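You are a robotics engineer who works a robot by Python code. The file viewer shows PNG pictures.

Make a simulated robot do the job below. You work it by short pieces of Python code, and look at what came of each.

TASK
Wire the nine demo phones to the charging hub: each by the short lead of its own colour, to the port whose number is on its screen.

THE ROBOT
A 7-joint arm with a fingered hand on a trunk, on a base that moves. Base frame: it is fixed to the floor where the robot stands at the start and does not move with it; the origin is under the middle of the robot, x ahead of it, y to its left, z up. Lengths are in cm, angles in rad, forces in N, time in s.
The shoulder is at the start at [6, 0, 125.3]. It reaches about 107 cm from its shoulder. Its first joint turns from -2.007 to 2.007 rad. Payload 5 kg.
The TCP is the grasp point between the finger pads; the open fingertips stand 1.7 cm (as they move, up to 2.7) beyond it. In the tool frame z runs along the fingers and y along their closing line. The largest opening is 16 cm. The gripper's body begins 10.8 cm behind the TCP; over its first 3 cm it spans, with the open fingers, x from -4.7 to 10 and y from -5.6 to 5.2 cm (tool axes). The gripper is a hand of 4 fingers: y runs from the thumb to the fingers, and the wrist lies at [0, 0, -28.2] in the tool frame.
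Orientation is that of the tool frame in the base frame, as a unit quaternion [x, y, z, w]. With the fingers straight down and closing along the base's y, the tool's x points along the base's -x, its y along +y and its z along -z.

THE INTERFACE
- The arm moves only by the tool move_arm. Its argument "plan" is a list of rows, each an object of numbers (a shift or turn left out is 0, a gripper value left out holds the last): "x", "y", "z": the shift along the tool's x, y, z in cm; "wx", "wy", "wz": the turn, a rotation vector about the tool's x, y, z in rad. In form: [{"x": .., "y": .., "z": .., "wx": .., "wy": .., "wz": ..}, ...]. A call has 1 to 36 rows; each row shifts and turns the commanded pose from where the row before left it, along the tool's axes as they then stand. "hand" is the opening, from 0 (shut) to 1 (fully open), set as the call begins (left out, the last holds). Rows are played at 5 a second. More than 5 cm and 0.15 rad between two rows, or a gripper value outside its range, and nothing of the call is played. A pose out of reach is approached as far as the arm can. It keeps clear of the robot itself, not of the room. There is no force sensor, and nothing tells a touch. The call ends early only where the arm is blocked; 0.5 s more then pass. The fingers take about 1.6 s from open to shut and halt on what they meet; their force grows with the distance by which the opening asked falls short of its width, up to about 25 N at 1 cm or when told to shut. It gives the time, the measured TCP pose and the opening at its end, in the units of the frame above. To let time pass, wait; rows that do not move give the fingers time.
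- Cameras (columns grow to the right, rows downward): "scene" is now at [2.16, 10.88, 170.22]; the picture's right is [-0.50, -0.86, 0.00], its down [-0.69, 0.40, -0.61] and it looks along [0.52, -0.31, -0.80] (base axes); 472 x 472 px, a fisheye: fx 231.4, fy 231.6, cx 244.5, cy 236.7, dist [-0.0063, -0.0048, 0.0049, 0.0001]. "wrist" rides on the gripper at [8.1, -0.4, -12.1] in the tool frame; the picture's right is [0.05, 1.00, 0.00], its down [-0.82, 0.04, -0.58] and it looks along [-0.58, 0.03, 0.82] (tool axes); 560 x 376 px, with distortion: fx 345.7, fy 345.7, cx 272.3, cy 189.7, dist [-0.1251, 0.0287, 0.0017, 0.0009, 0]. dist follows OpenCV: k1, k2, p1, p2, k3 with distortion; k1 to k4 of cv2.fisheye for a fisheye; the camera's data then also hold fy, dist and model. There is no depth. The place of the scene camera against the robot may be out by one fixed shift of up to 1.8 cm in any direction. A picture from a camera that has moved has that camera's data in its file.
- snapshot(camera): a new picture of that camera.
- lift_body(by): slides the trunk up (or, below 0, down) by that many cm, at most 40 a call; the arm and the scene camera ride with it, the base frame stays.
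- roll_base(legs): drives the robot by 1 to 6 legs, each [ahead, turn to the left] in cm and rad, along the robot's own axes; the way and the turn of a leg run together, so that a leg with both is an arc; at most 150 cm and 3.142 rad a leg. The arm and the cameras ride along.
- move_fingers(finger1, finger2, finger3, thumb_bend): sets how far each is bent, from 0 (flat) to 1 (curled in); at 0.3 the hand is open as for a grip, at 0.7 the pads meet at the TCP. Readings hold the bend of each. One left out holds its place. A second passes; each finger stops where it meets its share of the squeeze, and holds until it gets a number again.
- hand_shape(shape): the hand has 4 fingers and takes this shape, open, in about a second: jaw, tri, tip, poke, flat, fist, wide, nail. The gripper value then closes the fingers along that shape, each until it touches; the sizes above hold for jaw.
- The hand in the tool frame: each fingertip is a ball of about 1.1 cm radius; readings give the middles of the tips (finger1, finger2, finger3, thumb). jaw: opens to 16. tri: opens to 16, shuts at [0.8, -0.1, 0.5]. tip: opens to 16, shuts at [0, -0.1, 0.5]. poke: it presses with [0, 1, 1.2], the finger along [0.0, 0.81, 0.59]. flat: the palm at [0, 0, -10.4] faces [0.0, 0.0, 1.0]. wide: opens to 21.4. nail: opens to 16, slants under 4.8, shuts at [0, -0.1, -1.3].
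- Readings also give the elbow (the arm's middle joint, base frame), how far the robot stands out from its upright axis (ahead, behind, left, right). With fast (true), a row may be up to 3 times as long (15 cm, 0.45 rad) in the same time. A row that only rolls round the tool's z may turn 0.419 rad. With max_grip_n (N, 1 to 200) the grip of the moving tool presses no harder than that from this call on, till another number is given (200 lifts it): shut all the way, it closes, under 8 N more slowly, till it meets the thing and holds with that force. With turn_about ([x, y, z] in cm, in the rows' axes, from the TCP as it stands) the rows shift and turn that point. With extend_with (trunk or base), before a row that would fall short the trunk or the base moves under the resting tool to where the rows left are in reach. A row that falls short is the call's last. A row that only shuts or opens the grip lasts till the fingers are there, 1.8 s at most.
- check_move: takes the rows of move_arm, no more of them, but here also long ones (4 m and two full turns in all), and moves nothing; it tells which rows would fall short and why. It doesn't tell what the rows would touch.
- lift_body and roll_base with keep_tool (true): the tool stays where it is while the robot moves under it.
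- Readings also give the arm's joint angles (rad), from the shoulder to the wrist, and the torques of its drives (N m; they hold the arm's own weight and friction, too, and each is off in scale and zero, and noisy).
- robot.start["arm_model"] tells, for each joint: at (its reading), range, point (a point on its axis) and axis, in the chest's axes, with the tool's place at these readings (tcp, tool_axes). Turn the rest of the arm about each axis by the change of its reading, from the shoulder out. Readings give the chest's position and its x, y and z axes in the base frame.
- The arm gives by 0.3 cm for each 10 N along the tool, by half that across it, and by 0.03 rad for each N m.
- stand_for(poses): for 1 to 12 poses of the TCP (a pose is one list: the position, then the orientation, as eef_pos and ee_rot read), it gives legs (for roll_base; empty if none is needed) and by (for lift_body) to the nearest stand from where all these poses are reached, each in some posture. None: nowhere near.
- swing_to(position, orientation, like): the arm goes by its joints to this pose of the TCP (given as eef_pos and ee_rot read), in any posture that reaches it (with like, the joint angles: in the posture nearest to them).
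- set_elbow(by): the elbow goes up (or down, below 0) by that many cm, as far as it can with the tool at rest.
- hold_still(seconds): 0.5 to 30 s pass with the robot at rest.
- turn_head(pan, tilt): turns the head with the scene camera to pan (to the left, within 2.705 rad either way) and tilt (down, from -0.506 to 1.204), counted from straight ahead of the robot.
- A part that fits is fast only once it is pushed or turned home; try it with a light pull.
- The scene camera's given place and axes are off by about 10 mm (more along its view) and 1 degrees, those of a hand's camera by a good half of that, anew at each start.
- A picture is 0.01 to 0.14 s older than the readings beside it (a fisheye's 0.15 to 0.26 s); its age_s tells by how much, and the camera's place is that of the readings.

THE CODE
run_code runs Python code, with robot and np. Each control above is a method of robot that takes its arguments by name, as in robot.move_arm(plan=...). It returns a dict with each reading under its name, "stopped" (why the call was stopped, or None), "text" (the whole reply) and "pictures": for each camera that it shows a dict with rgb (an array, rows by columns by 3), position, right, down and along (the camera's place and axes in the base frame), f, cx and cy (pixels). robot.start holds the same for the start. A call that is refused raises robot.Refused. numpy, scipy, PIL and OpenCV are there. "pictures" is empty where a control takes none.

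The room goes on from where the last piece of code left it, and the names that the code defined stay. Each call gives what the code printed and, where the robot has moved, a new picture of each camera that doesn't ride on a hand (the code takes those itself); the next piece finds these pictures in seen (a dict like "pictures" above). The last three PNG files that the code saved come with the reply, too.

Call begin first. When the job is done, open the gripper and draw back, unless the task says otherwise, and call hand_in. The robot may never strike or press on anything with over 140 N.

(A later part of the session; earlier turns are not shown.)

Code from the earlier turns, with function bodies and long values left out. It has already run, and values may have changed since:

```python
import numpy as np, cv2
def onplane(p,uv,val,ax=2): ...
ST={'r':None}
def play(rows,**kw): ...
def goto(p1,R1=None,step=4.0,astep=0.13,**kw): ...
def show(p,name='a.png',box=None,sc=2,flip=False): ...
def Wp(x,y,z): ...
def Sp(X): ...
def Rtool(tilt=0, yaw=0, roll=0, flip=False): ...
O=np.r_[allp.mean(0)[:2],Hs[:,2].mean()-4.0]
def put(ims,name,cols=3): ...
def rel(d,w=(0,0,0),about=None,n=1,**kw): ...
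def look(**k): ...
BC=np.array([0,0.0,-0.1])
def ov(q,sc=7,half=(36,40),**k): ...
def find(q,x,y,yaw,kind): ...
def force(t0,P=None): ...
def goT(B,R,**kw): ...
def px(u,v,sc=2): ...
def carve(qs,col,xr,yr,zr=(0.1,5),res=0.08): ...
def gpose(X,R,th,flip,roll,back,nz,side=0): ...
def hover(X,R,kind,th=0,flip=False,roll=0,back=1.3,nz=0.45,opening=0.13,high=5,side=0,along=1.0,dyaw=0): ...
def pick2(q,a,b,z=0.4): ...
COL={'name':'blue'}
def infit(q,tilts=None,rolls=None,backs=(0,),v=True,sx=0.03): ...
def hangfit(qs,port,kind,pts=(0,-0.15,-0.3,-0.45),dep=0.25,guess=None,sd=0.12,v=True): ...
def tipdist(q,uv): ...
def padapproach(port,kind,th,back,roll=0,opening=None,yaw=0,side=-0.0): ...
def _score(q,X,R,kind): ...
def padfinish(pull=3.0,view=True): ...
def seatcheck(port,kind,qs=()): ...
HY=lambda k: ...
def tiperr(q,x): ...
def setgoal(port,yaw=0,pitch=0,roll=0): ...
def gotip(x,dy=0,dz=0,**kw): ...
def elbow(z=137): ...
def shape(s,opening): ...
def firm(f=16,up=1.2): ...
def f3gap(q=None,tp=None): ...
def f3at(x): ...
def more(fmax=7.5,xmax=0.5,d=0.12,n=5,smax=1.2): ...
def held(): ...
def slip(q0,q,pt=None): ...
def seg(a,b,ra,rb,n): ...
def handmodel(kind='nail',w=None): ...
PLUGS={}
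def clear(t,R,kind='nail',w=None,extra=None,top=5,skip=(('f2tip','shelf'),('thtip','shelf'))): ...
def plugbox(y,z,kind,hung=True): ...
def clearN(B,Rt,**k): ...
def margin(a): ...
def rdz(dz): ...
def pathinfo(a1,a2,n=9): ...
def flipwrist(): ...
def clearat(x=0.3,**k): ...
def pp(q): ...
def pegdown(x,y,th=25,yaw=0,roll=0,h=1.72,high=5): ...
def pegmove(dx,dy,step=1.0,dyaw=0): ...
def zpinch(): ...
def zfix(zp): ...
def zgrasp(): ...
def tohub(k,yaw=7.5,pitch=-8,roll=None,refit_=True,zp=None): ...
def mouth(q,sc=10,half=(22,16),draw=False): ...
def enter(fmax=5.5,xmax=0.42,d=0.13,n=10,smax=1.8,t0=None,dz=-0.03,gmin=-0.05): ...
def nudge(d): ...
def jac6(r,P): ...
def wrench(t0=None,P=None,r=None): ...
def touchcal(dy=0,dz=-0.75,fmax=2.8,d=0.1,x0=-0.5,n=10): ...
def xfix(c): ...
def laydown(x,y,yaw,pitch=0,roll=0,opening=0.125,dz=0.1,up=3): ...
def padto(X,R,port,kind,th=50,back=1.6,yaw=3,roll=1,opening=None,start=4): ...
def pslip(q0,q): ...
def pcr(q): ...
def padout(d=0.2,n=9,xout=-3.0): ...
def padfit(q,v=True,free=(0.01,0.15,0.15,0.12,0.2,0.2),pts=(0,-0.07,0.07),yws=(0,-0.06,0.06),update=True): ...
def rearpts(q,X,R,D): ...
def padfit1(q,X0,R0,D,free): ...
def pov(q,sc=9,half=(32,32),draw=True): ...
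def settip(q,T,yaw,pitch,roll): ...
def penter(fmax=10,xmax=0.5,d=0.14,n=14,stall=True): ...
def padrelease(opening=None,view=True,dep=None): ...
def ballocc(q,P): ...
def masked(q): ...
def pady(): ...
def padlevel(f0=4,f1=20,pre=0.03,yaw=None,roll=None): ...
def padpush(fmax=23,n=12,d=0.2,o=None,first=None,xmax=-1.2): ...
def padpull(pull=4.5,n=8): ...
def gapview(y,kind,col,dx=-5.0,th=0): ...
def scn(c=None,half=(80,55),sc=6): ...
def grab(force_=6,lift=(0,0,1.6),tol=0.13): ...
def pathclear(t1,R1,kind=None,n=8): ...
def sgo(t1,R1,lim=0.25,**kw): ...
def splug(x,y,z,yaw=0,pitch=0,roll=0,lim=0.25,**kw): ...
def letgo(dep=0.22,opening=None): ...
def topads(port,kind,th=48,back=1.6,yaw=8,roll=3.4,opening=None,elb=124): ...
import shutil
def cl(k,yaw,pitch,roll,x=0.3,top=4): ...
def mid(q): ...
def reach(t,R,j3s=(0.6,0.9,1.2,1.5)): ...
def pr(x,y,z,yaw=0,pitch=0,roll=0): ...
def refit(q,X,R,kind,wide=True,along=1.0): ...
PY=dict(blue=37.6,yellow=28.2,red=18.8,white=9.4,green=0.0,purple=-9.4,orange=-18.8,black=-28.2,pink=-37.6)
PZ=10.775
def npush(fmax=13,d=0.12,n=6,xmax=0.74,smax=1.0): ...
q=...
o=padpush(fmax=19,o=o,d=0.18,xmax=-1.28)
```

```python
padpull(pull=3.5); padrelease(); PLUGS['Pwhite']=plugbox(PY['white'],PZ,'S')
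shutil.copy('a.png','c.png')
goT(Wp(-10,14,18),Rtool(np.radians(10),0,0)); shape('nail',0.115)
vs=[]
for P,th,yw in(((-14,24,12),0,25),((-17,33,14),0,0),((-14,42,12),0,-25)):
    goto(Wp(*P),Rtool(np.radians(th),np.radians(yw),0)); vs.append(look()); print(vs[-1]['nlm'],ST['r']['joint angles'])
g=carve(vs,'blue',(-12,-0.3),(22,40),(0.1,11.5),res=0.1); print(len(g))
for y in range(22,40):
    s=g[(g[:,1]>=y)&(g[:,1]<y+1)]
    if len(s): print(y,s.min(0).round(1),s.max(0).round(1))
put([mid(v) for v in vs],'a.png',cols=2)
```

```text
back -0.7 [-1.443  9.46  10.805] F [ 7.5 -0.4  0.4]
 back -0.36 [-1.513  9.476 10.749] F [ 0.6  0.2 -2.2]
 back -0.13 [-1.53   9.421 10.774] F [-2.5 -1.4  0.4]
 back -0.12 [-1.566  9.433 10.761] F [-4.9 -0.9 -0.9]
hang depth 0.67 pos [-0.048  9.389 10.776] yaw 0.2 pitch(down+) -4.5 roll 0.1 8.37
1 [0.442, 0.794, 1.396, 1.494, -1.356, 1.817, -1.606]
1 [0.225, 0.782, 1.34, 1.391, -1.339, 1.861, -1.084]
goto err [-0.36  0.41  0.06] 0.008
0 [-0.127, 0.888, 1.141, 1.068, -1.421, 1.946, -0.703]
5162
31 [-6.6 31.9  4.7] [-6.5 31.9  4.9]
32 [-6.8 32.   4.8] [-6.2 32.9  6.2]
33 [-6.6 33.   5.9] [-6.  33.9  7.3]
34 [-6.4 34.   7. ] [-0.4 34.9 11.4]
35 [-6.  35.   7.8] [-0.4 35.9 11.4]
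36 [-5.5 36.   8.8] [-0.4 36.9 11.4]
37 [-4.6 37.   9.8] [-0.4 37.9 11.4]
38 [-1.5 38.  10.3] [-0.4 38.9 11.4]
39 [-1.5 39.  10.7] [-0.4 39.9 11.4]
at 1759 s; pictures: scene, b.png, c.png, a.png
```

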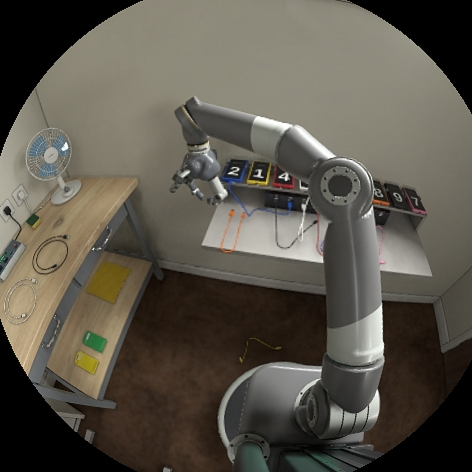

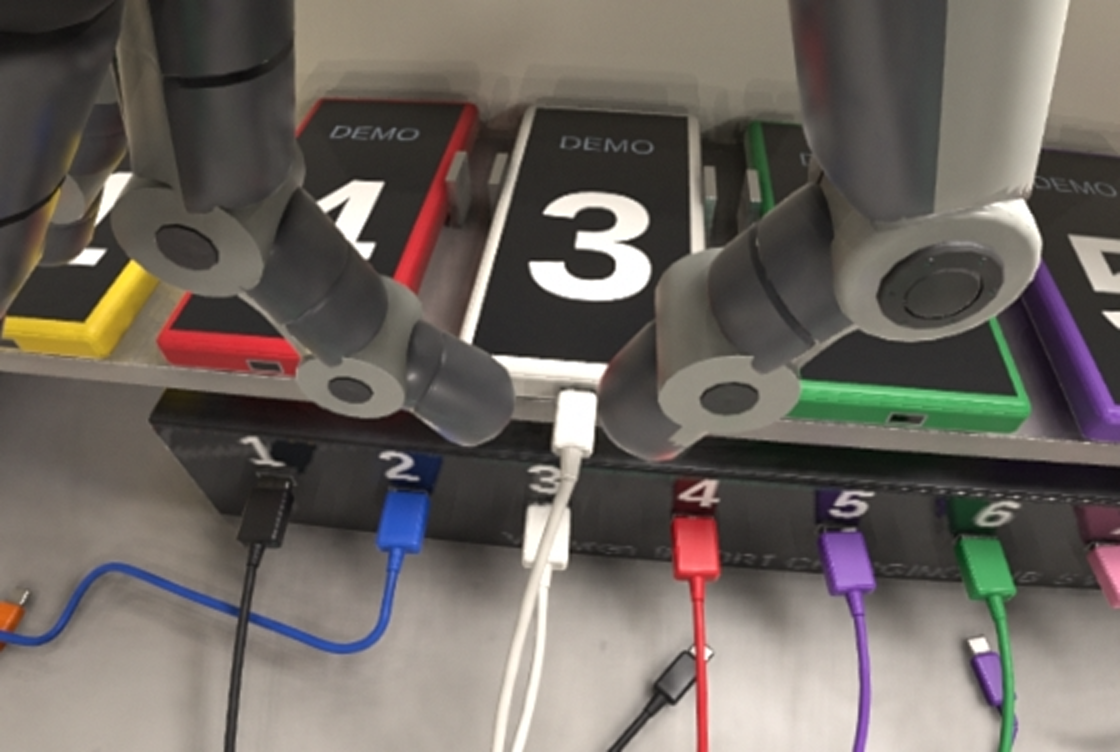

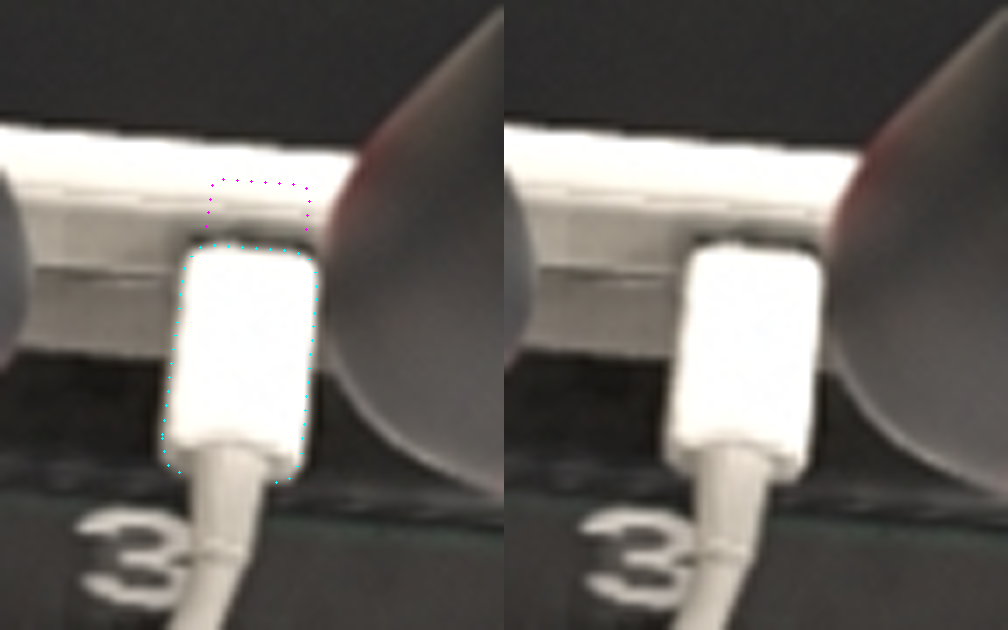

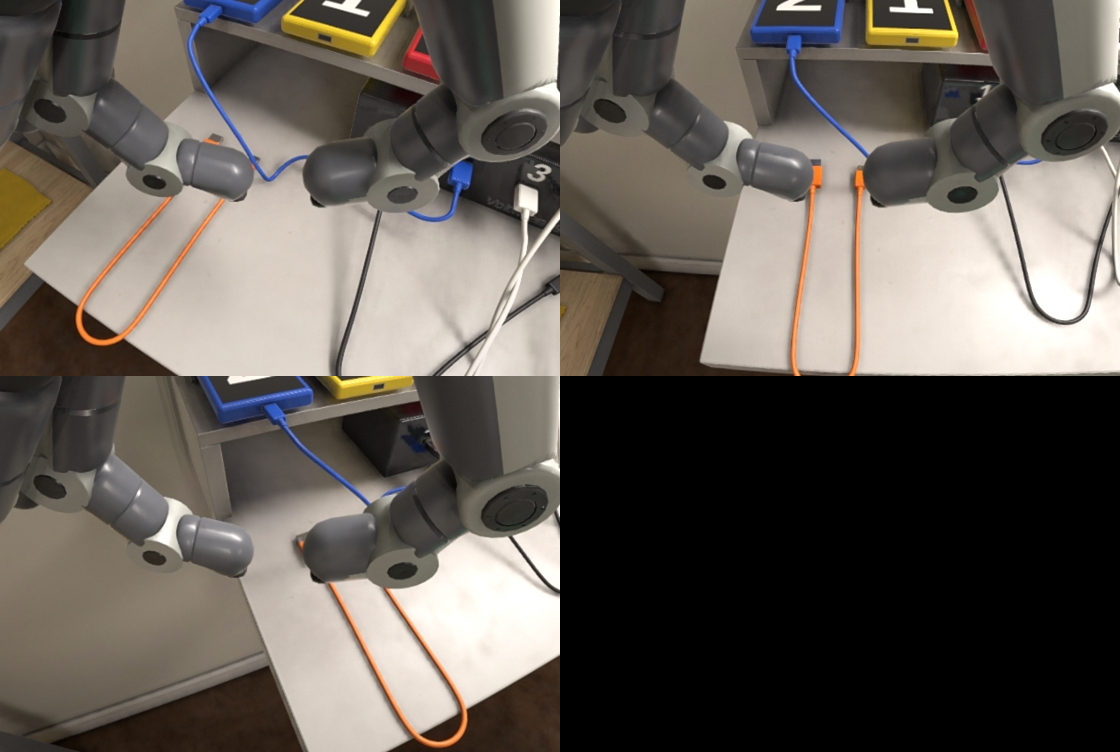

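```python
goto(Wp(-18,10,22),Rtool(np.radians(10),0,0)); goto(Wp(-22,-18,11),Rtool(np.radians(12),0,0)); q=look(); show(q,'c.png',flip=True); print(q['nlm'])
COL['name']='pink'; X,R=find(q,-19.1,-20.3,-85,'S')
q=pegdown(-21.3,-18.9,th=20,yaw=0,h=1.7,high=4)
q=pegmove(2.6,-2.0,step=0.8); show(q,'a.png',flip=True)
```

```text
goto err [ 0.06 -0.42 -0.19] 0.011
goto err [-0.27  0.25  0.37] 0.003
10
found pos [-19.131 -20.353   0.305] yaw -77.2 pitch(down+) 15.9 roll 1.3 2.78
 peg 4 [-21.331 -18.919   1.992] [-1.8  0.   2.7]
 peg 4 [-21.27  -18.975   1.83 ] [-0.2  0.2  0.3]
 peg 3 [-18.637 -21.087   1.706] [-1.6  0.5  3. ]
at 1770 s; pictures: scene, c.png, a.png
```

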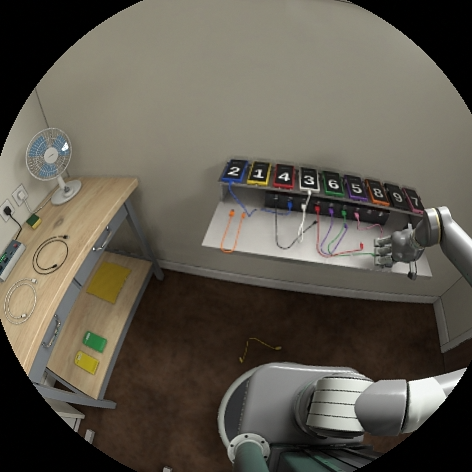

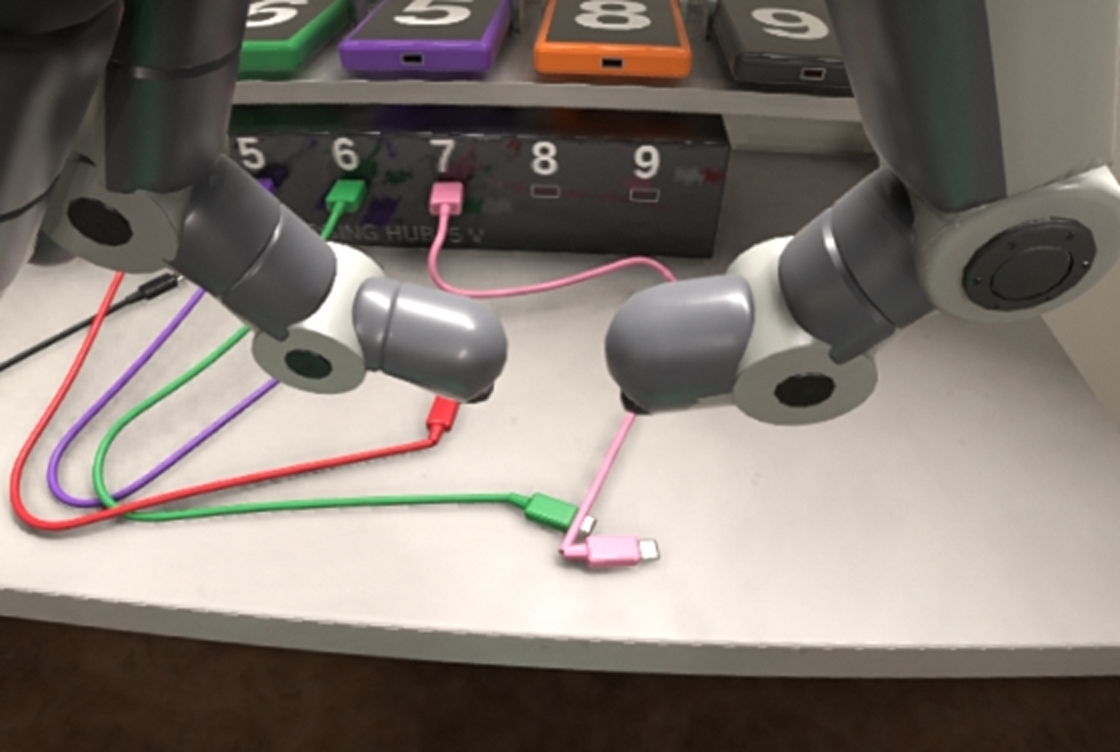

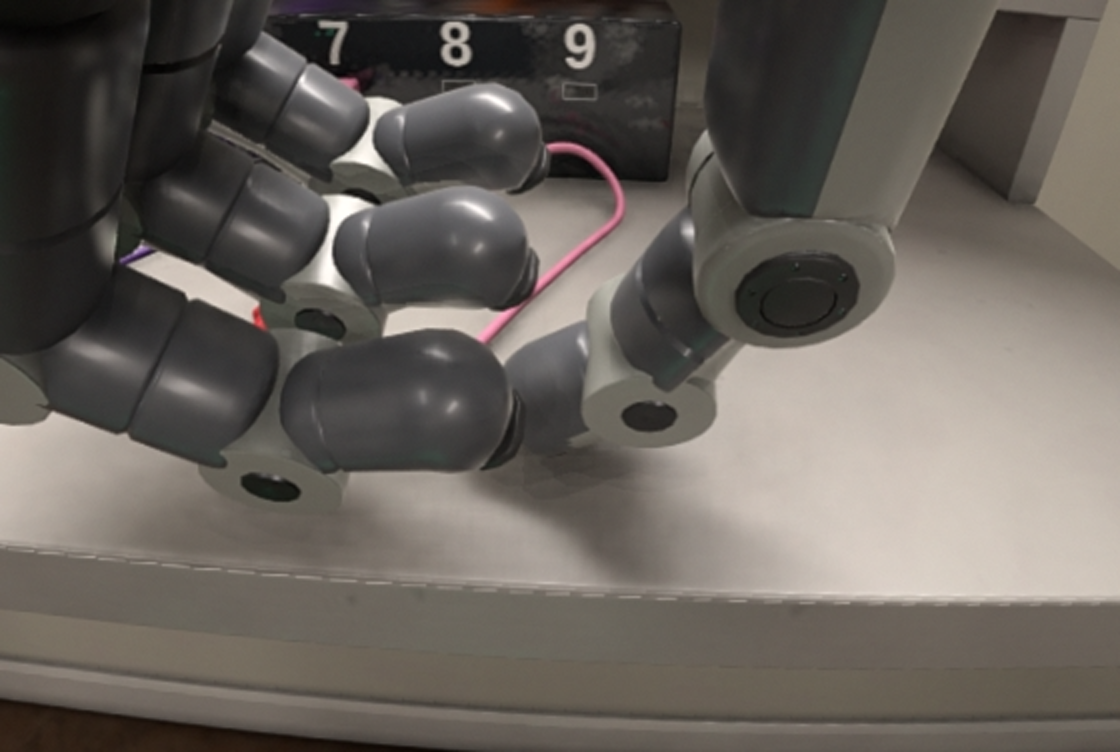

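```python
def pegup(dx=-0.3,dy=0,opening=0.095):
    rel((dx,dy,1.8),n=1); rel((0,0,7),n=2); shape('nail',opening); q=look(); show(q,'b.png',flip=True); return q
q=pegup()
```

```text
at 1776 s; pictures: scene, b.png
```

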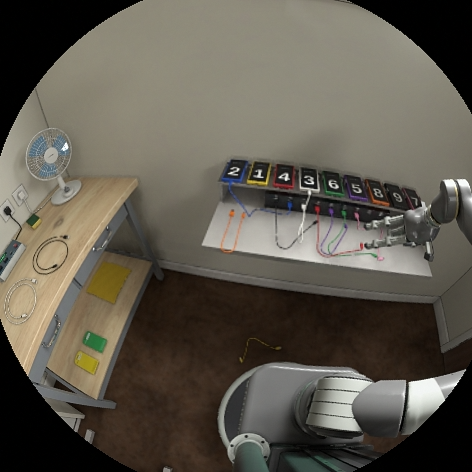

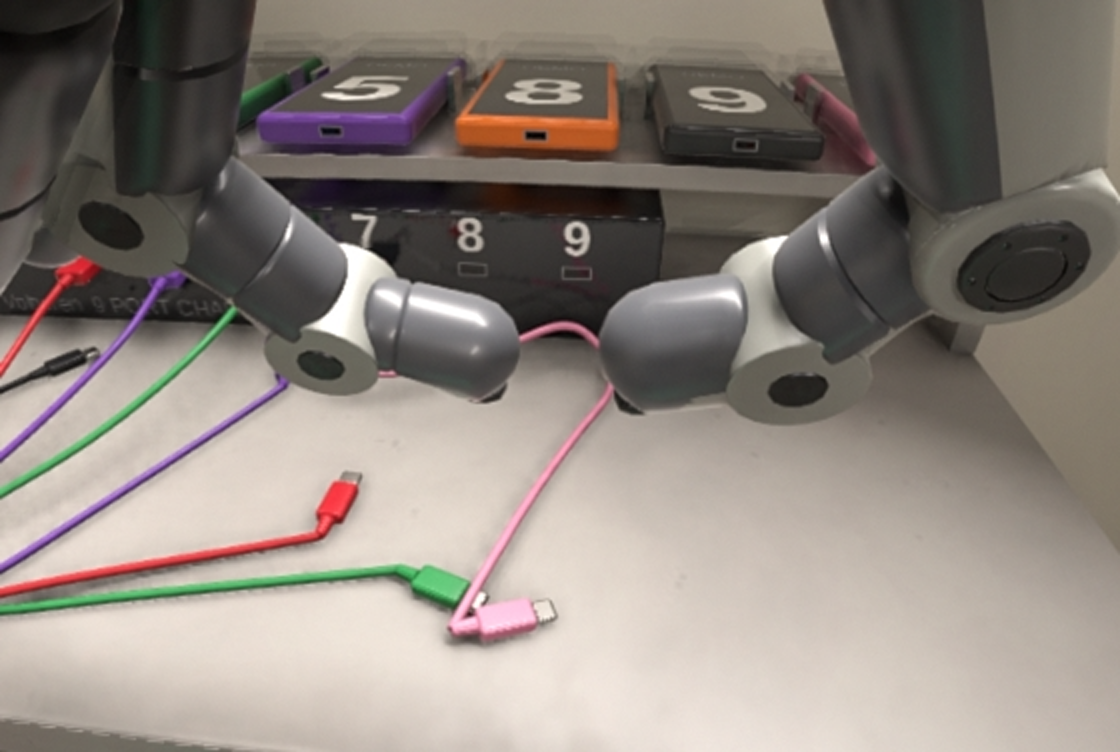

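```python
print(Sp(onplane(q,px(540,490),O[2]+0.3)[0]),Sp(onplane(q,px(500,555),O[2]+0.3)[0]))
q=pegdown(-13.0,-17.6,th=20,yaw=0,h=1.66,high=4)
o=[]
for i in range(3):
    q=pegmove(0,-3.0,step=0.8); o.append(mid(q))
put(o,'a.png',cols=2)
```

```text
[-11.467 -19.92    0.3  ] [-14.836 -18.775   0.3  ]
 peg 4 [-13.017 -17.509   1.9  ] [ 0.1 -0.4  0. ]
 peg 5 [-12.978 -17.58    1.634] [-0.4  0.1 -0.2]
 peg 4 [-12.897 -20.648   1.608] [-0.3 -0.2 -0.2]
 peg 0 [-13.006 -23.617   1.76 ] [-0.5 -0.   1.1]
 peg 0 [-13.094 -26.656   1.783] [-1.6  0.3  2.7]
at 1785 s; pictures: scene, a.png
```

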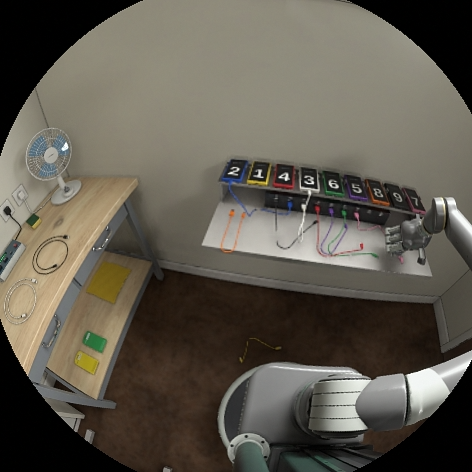

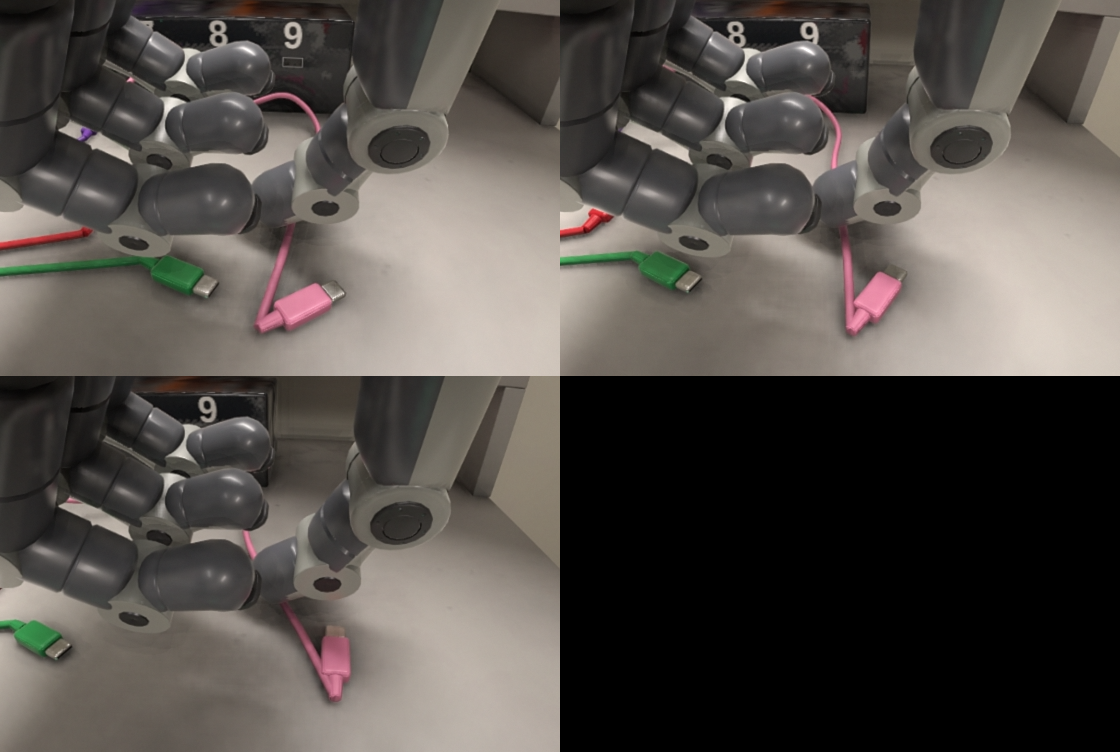

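```python
rel((0,0.3,1.8),n=1); rel((-3,-1,3),n=2); q=look(); show(q,'b.png',flip=True); print(q['nlm'])
```

```text
2
at 1787 s; pictures: scene, b.png
```

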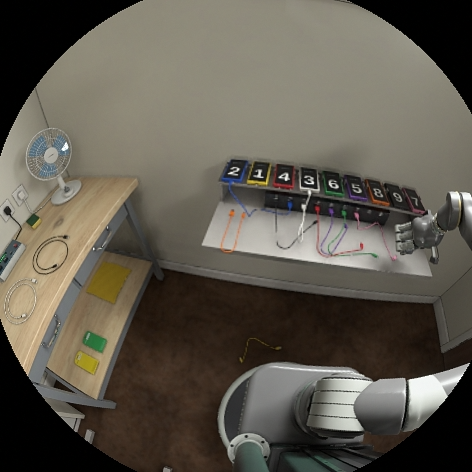

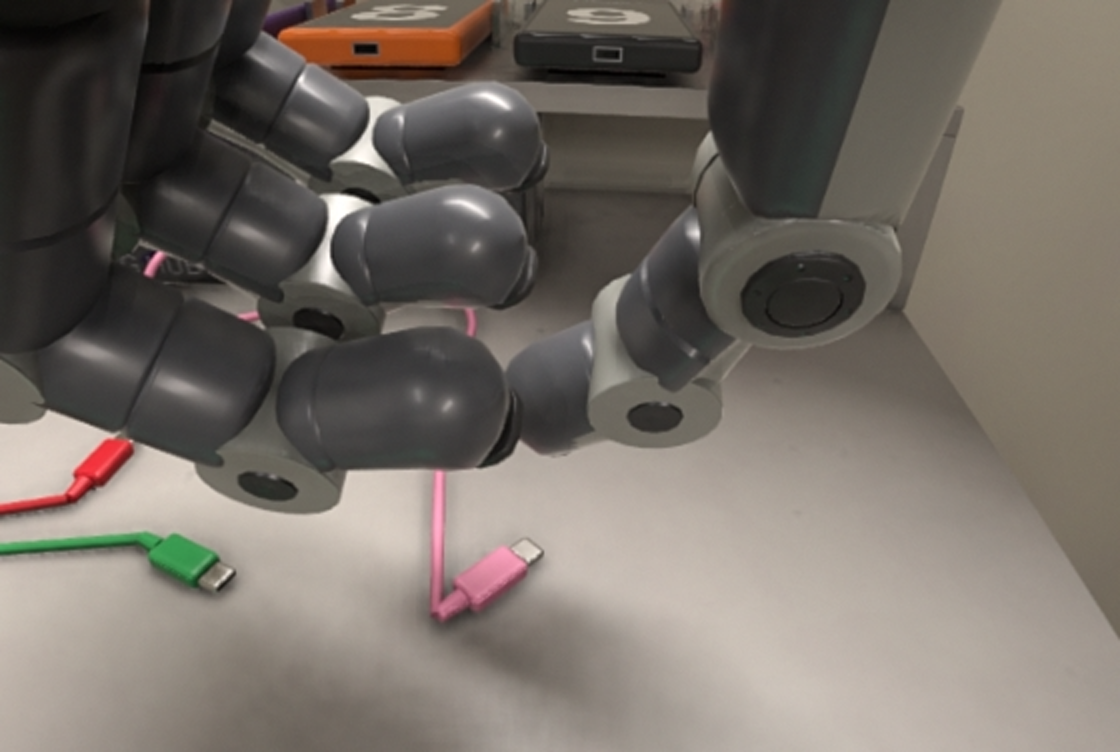

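```python
nose=Sp(onplane(q,px(530,548),O[2]+0.3)[0]); kink=Sp(onplane(q,px(438,615),O[2]+0.3)[0]); print(nose,kink,Sp(onplane(q,px(440,480),O[2]+0.3)[0]))
s=nose+np.array([1.7,0.75,0])
q=pegdown(s[0],s[1],th=20,yaw=0,h=1.66,high=0)
o=[]
q=pegmove(-2.0,-0.9,step=0.7); o.append(mid(q))
q=pegmove(-1.6,-0.2,step=0.7); o.append(mid(q))
put(o,'a.png',cols=2); q=pegup(dx=0.5)
```

```text
[-15.079 -26.578   0.3  ] [-17.499 -24.435   0.3  ] [-12.533 -23.515   0.3  ]
 peg 0 [-13.406 -25.744   1.889] [ 1.1  0.3 -1.3]
 peg 0 [-13.351 -25.894   1.753] [-0.1  0.4  0.6]
 peg 1 [-15.266 -26.829   1.64 ] [ 0.   0.3 -0.1]
 peg 1 [-16.833 -27.173   1.702] [ 1.9  0.5 -2.9]
at 1798 s; pictures: scene, a.png, b.png
```

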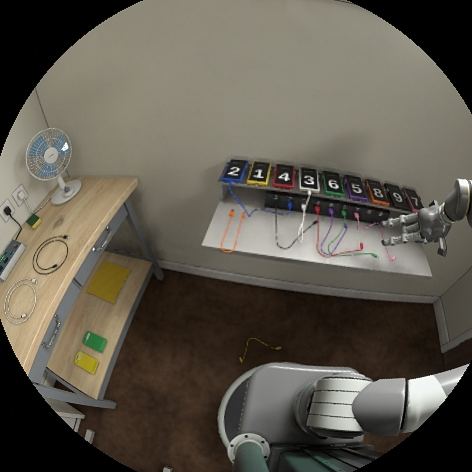

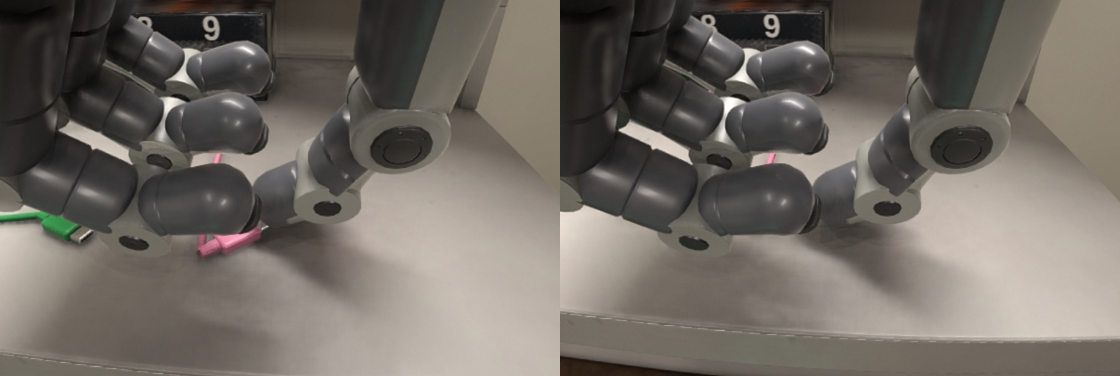

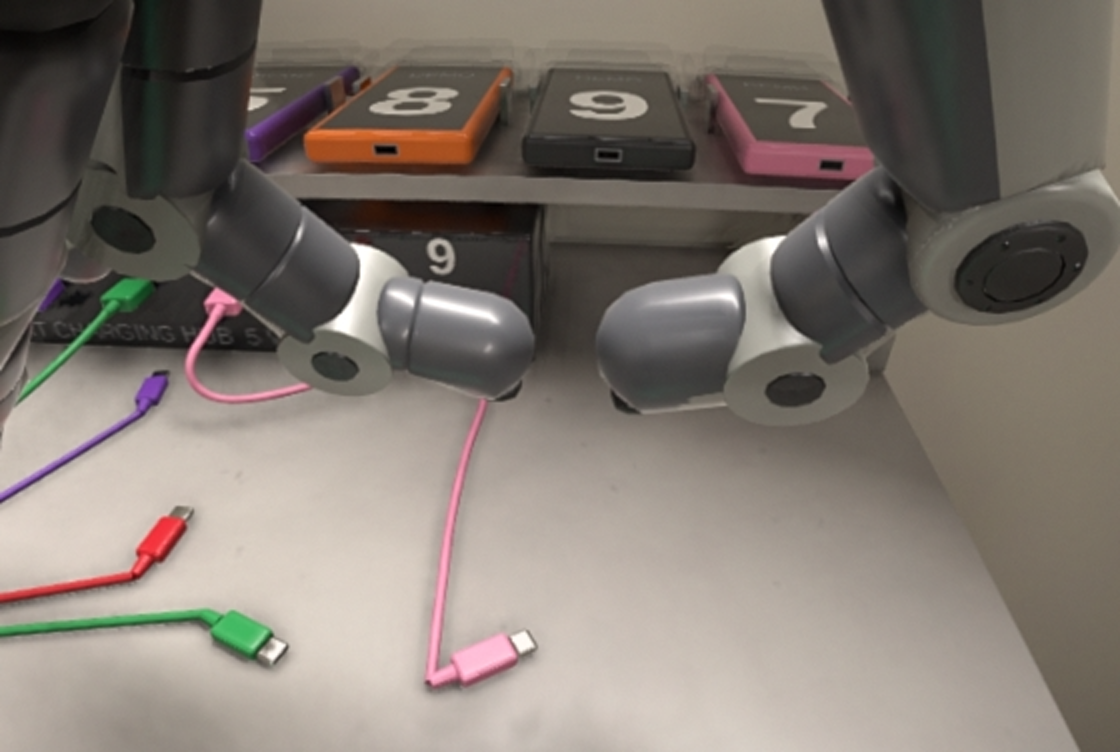

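```python
x,y,yw=pick2(q,(455,670),(512,648),0.3); print(x,y,yw)
q=pegdown(x+1.9,y+0.3,th=20,yaw=0,h=1.66,high=0)
q=pegmove(-2.6,0.1,step=0.6); q=pegup(dx=0.5)
```

```text
-16.1480149713156 -25.684701645631463 -61.70781492999462
 peg 0 [-14.263 -25.176   2.073] [-0.4 -0.7  1.1]
 peg 0 [-14.094 -25.457   1.73 ] [-0.  -0.4 -0.2]
 peg 1 [-16.682 -25.409   1.75 ] [-0.7 -0.3 -0.2]
at 1811 s; pictures: scene, b.png
```

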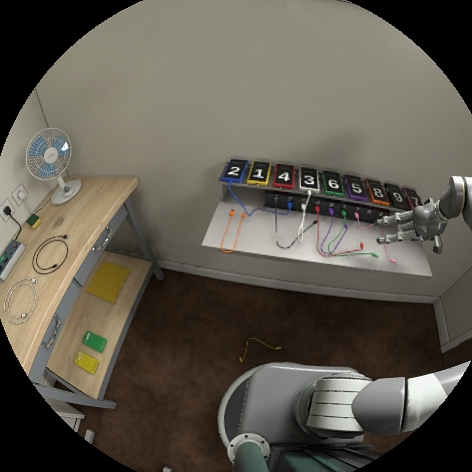

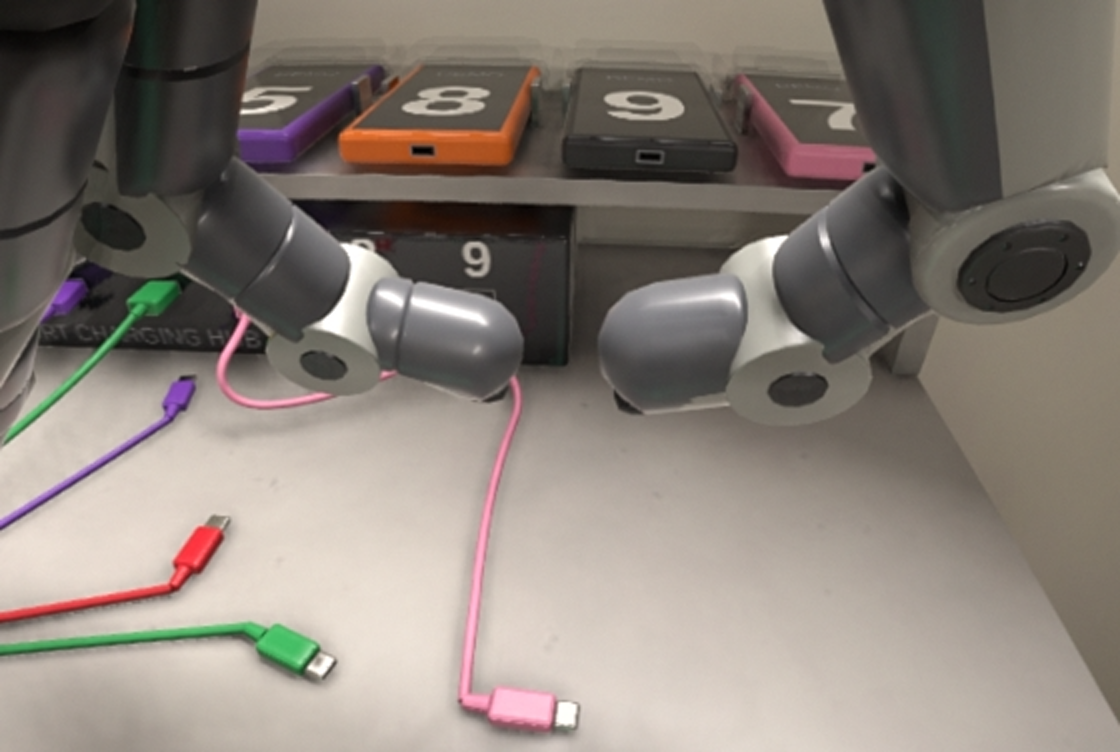

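```python
x,y,yw=pick2(q,(490,705),(553,712),0.3); X,R=find(q,x,y,yw,'S')
def gohover(X,R,kind,th,roll,back,nz,opening,high=4.0,up=9,dyaw=0,side=0):
    ST['G']=dict(kind=kind,dyaw=dyaw); B,Rt=gpose(X,R,th,False,roll,back,nz); sk=[(a,'shelf') for a in('f2tip','thtip')]
    print([clearN(B+[0,0,h],Rt,w=opening*16,top=2,skip=sk) for h in (0,high)])
    shape('nail',opening); sgo(B+[0,0,up]-Rt@BC,Rt); print(ST['r']['joint angles'])
    if ST['r']['fingertips'][0][1]<12.2: print('f1',ST['r']['fingertips'][0]); play([{}],hand=opening+0.03); play([{}],hand=opening)
    return hover(X,R,kind,th=th,roll=roll,back=back,nz=nz,opening=opening,high=high,dyaw=dyaw,side=side)
X,R=gohover(X,R,'S',9,1,1.35,0.22,0.095)
```

```text
found pos [-17.829 -25.357   0.307] yaw -97.6 pitch(down+) -8.1 roll 0.3 4.16
[[(0.25, 'f1', 'shelf'), (0.84, 'th', 'shelf')], [(3.91, 'f1', 'hub'), (4.25, 'f1', 'shelf')]]
[1.393, 0.78, 1.463, 1.696, -1.48, 1.737, -0.161]
far  pos [-18.01  -25.558   0.303] yaw -96.5 pitch(down+) 4.8 roll 0.2 5.93
near pos [-18.012 -25.532   0.3  ] yaw -94.5 pitch(down+) 4.7 roll 0.1 5.46
hover lm 0 N [-17.998 -24.32    1.044] tq [-18.93, 9.4, -7.29, -0.28, -0.18, -0.11] f2 [1.88, -1.2] th [-2.1, -1.31] idle [12.4, -1.55] [12.46, -1.49] w 1.58
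at 1816 s; pictures: scene, a.png, b.png
```

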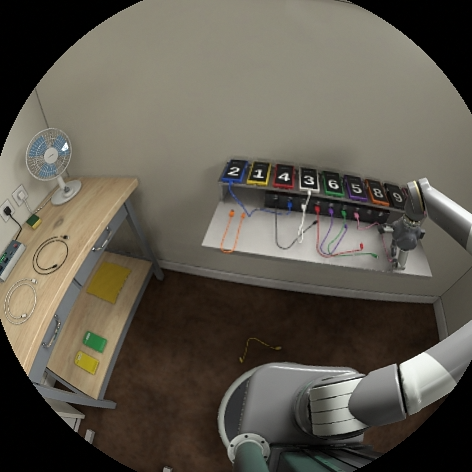

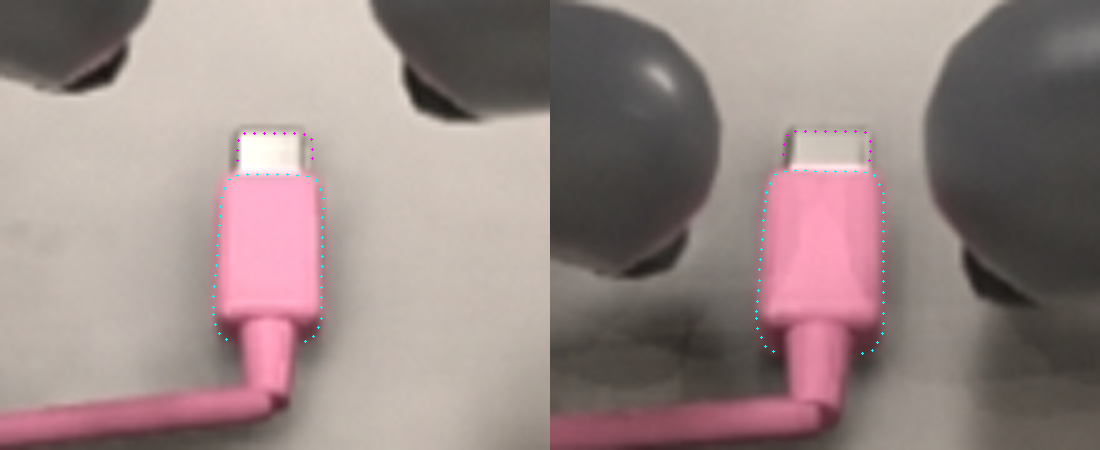

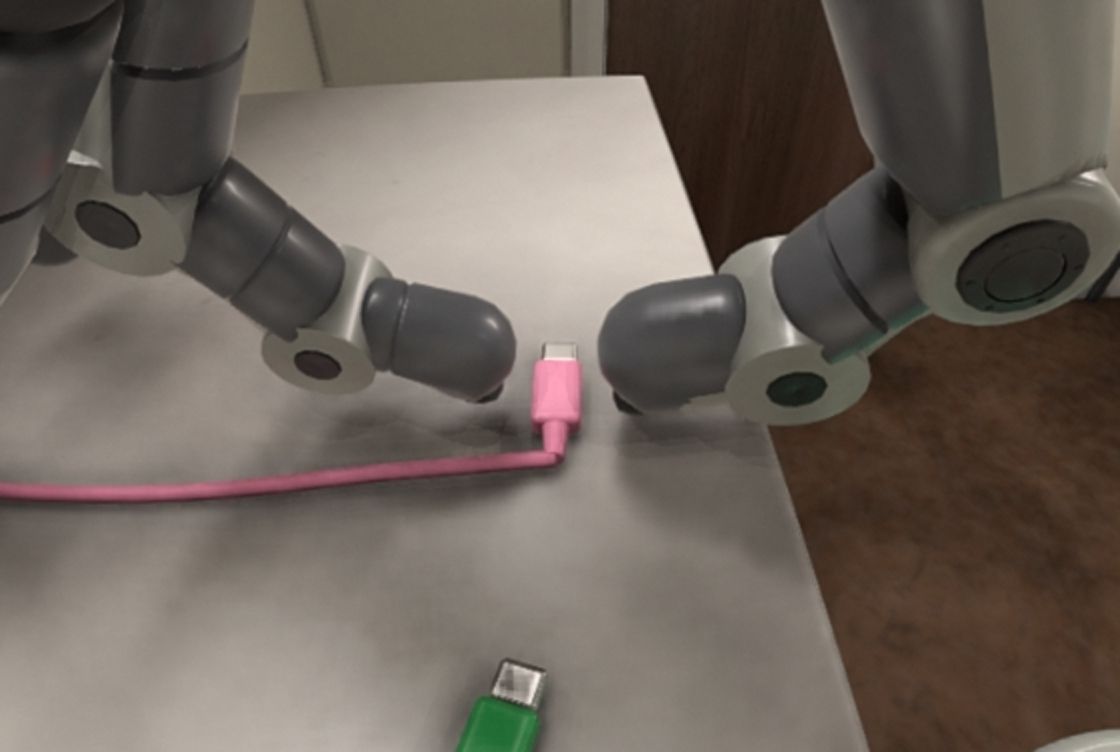

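```python
ST['G']['nz']=0.3
def takeS(lift=(0,0,1.6),up=(0,0,1.4)):
    grab(6,lift=lift)
    if held():
        rel(up,n=2); q=firm(18,up=0); print('zp',zpinch()); put([ov(q,sc=9,half=(30,32)),ov(q,sc=9,half=(30,32),draw=False)],'a.png'); show(q,'b.png',flip=True); return q
q=takeS()
```

```text
down lm 0 N [-17.849 -24.148   0.254] err(plug axes) [ 0.11 -0.03  0.05] F [-0.2  0.6  0.6]
width 0.3 0.29 held True
  guess in tool [-1.454 -0.13   0.079] tilt 11.6 yaw 0.0 roll -2.0
  infit in tool [-1.435 -0.099  0.156] tilt 12.2 yaw 1.2 roll 6.8 4.7 reg 0.92
  gap 0.3 pos [-17.967 -25.51    3.37 ] yaw -93.2 pitch(down+) 3.1 roll 8.1
zp -0.15394982552979097
at 1824 s; pictures: scene, c.png, a.png, b.png
```

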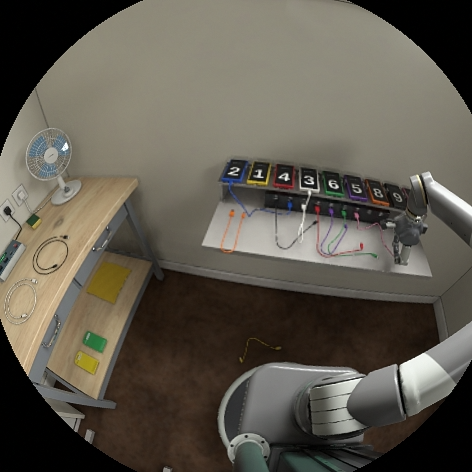

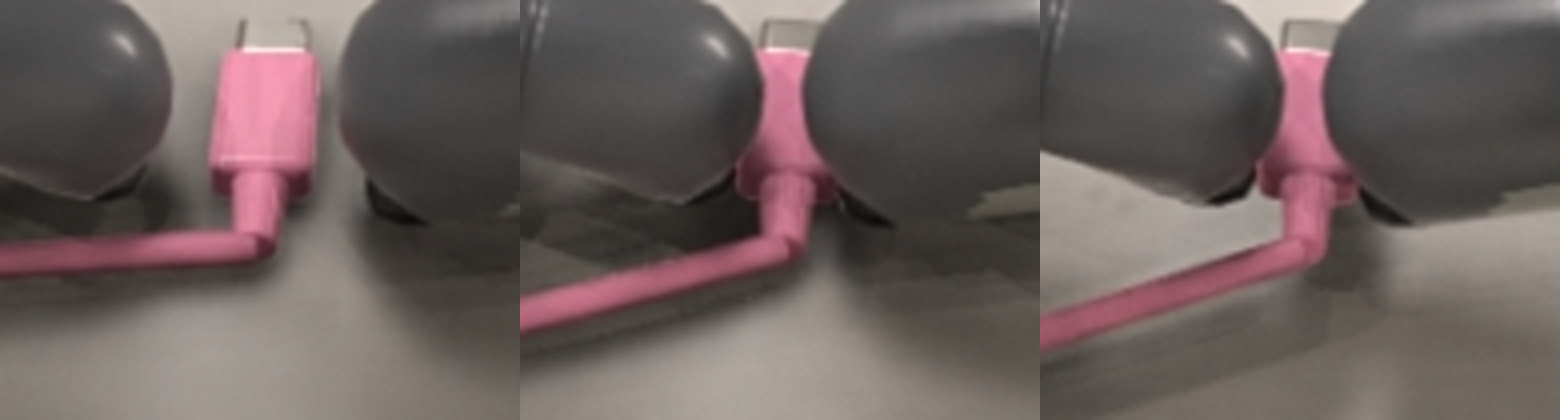

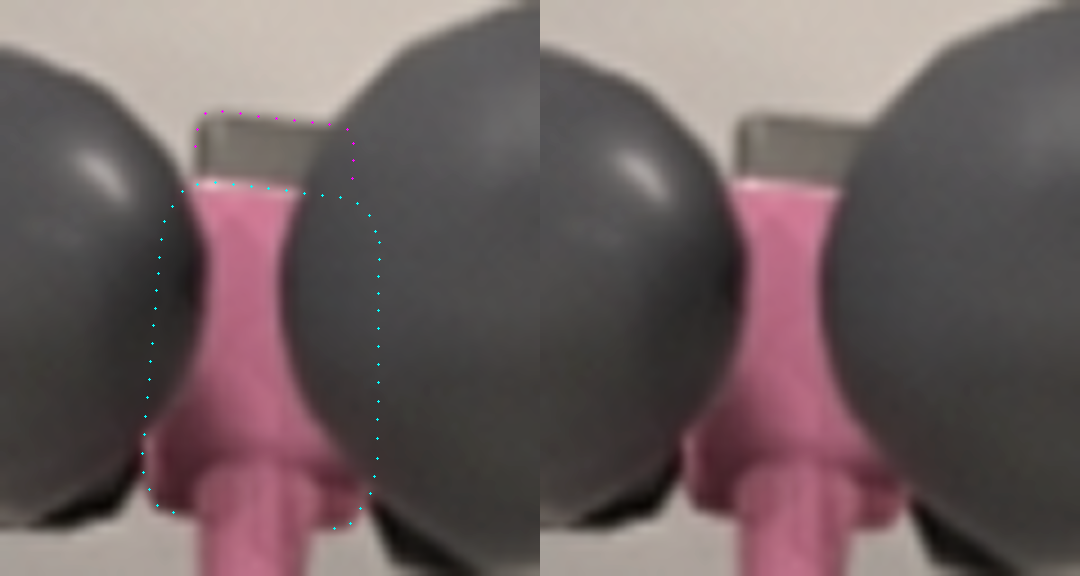

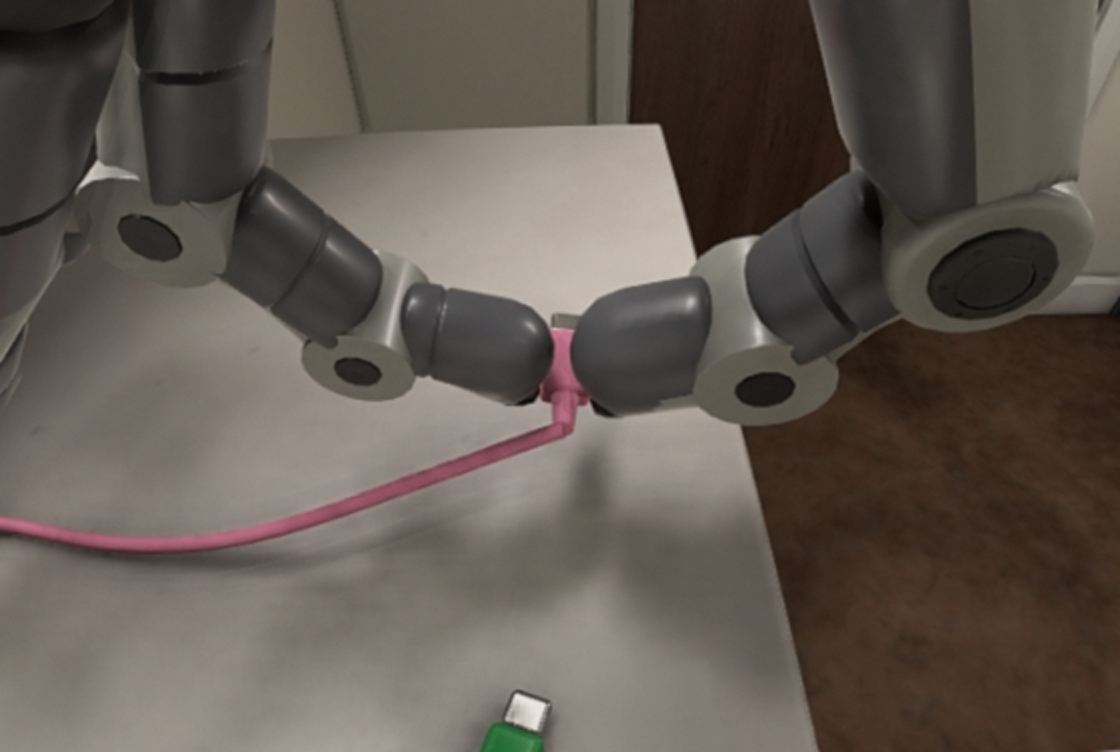

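```python
o=[]
splug(-16.5,-35,7,-75,0,step=2.5); splug(-12,-38,10,-35,-3,step=2.5); o.append(mid(look())); splug(-6,-37.8,11.8,0,-6,4,step=2.5); o.append(mid(look())); elbow(126)
setgoal((PY['pink'],PZ),2,-7,5)
gotip(-2.5,dz=0.6); q=look(); infit(q,tilts=(0,-4,4),rolls=(0,-5)); print(zpinch(),q['nlm'],ST['r']['joint angles']); print(clearat(0.25),f3at(0.25))
put([ov(q,sc=9,half=(30,36)),ov(q,sc=9,half=(30,36),draw=False)],'a.png'); show(q,'b.png',flip=True); put(o,'c.png')
```

```text
infit in tool [-1.437 -0.095  0.184] tilt 10.3 yaw 1.3 roll 4.0 3.85 reg 0.87
-0.07644106490086505 4 [1.183, 0.81, 1.0, 1.19, -0.969, 1.347, -2.246]
[(0.41, 'f3', 'phones'), (1.09, 'thtip', 'phones'), (1.22, 'f2tip', 'phones'), (1.33, 'th', 'phones'), (1.52, 'f2', 'phones')] 0.45
at 1831 s; pictures: scene, a.png, b.png, c.png
```

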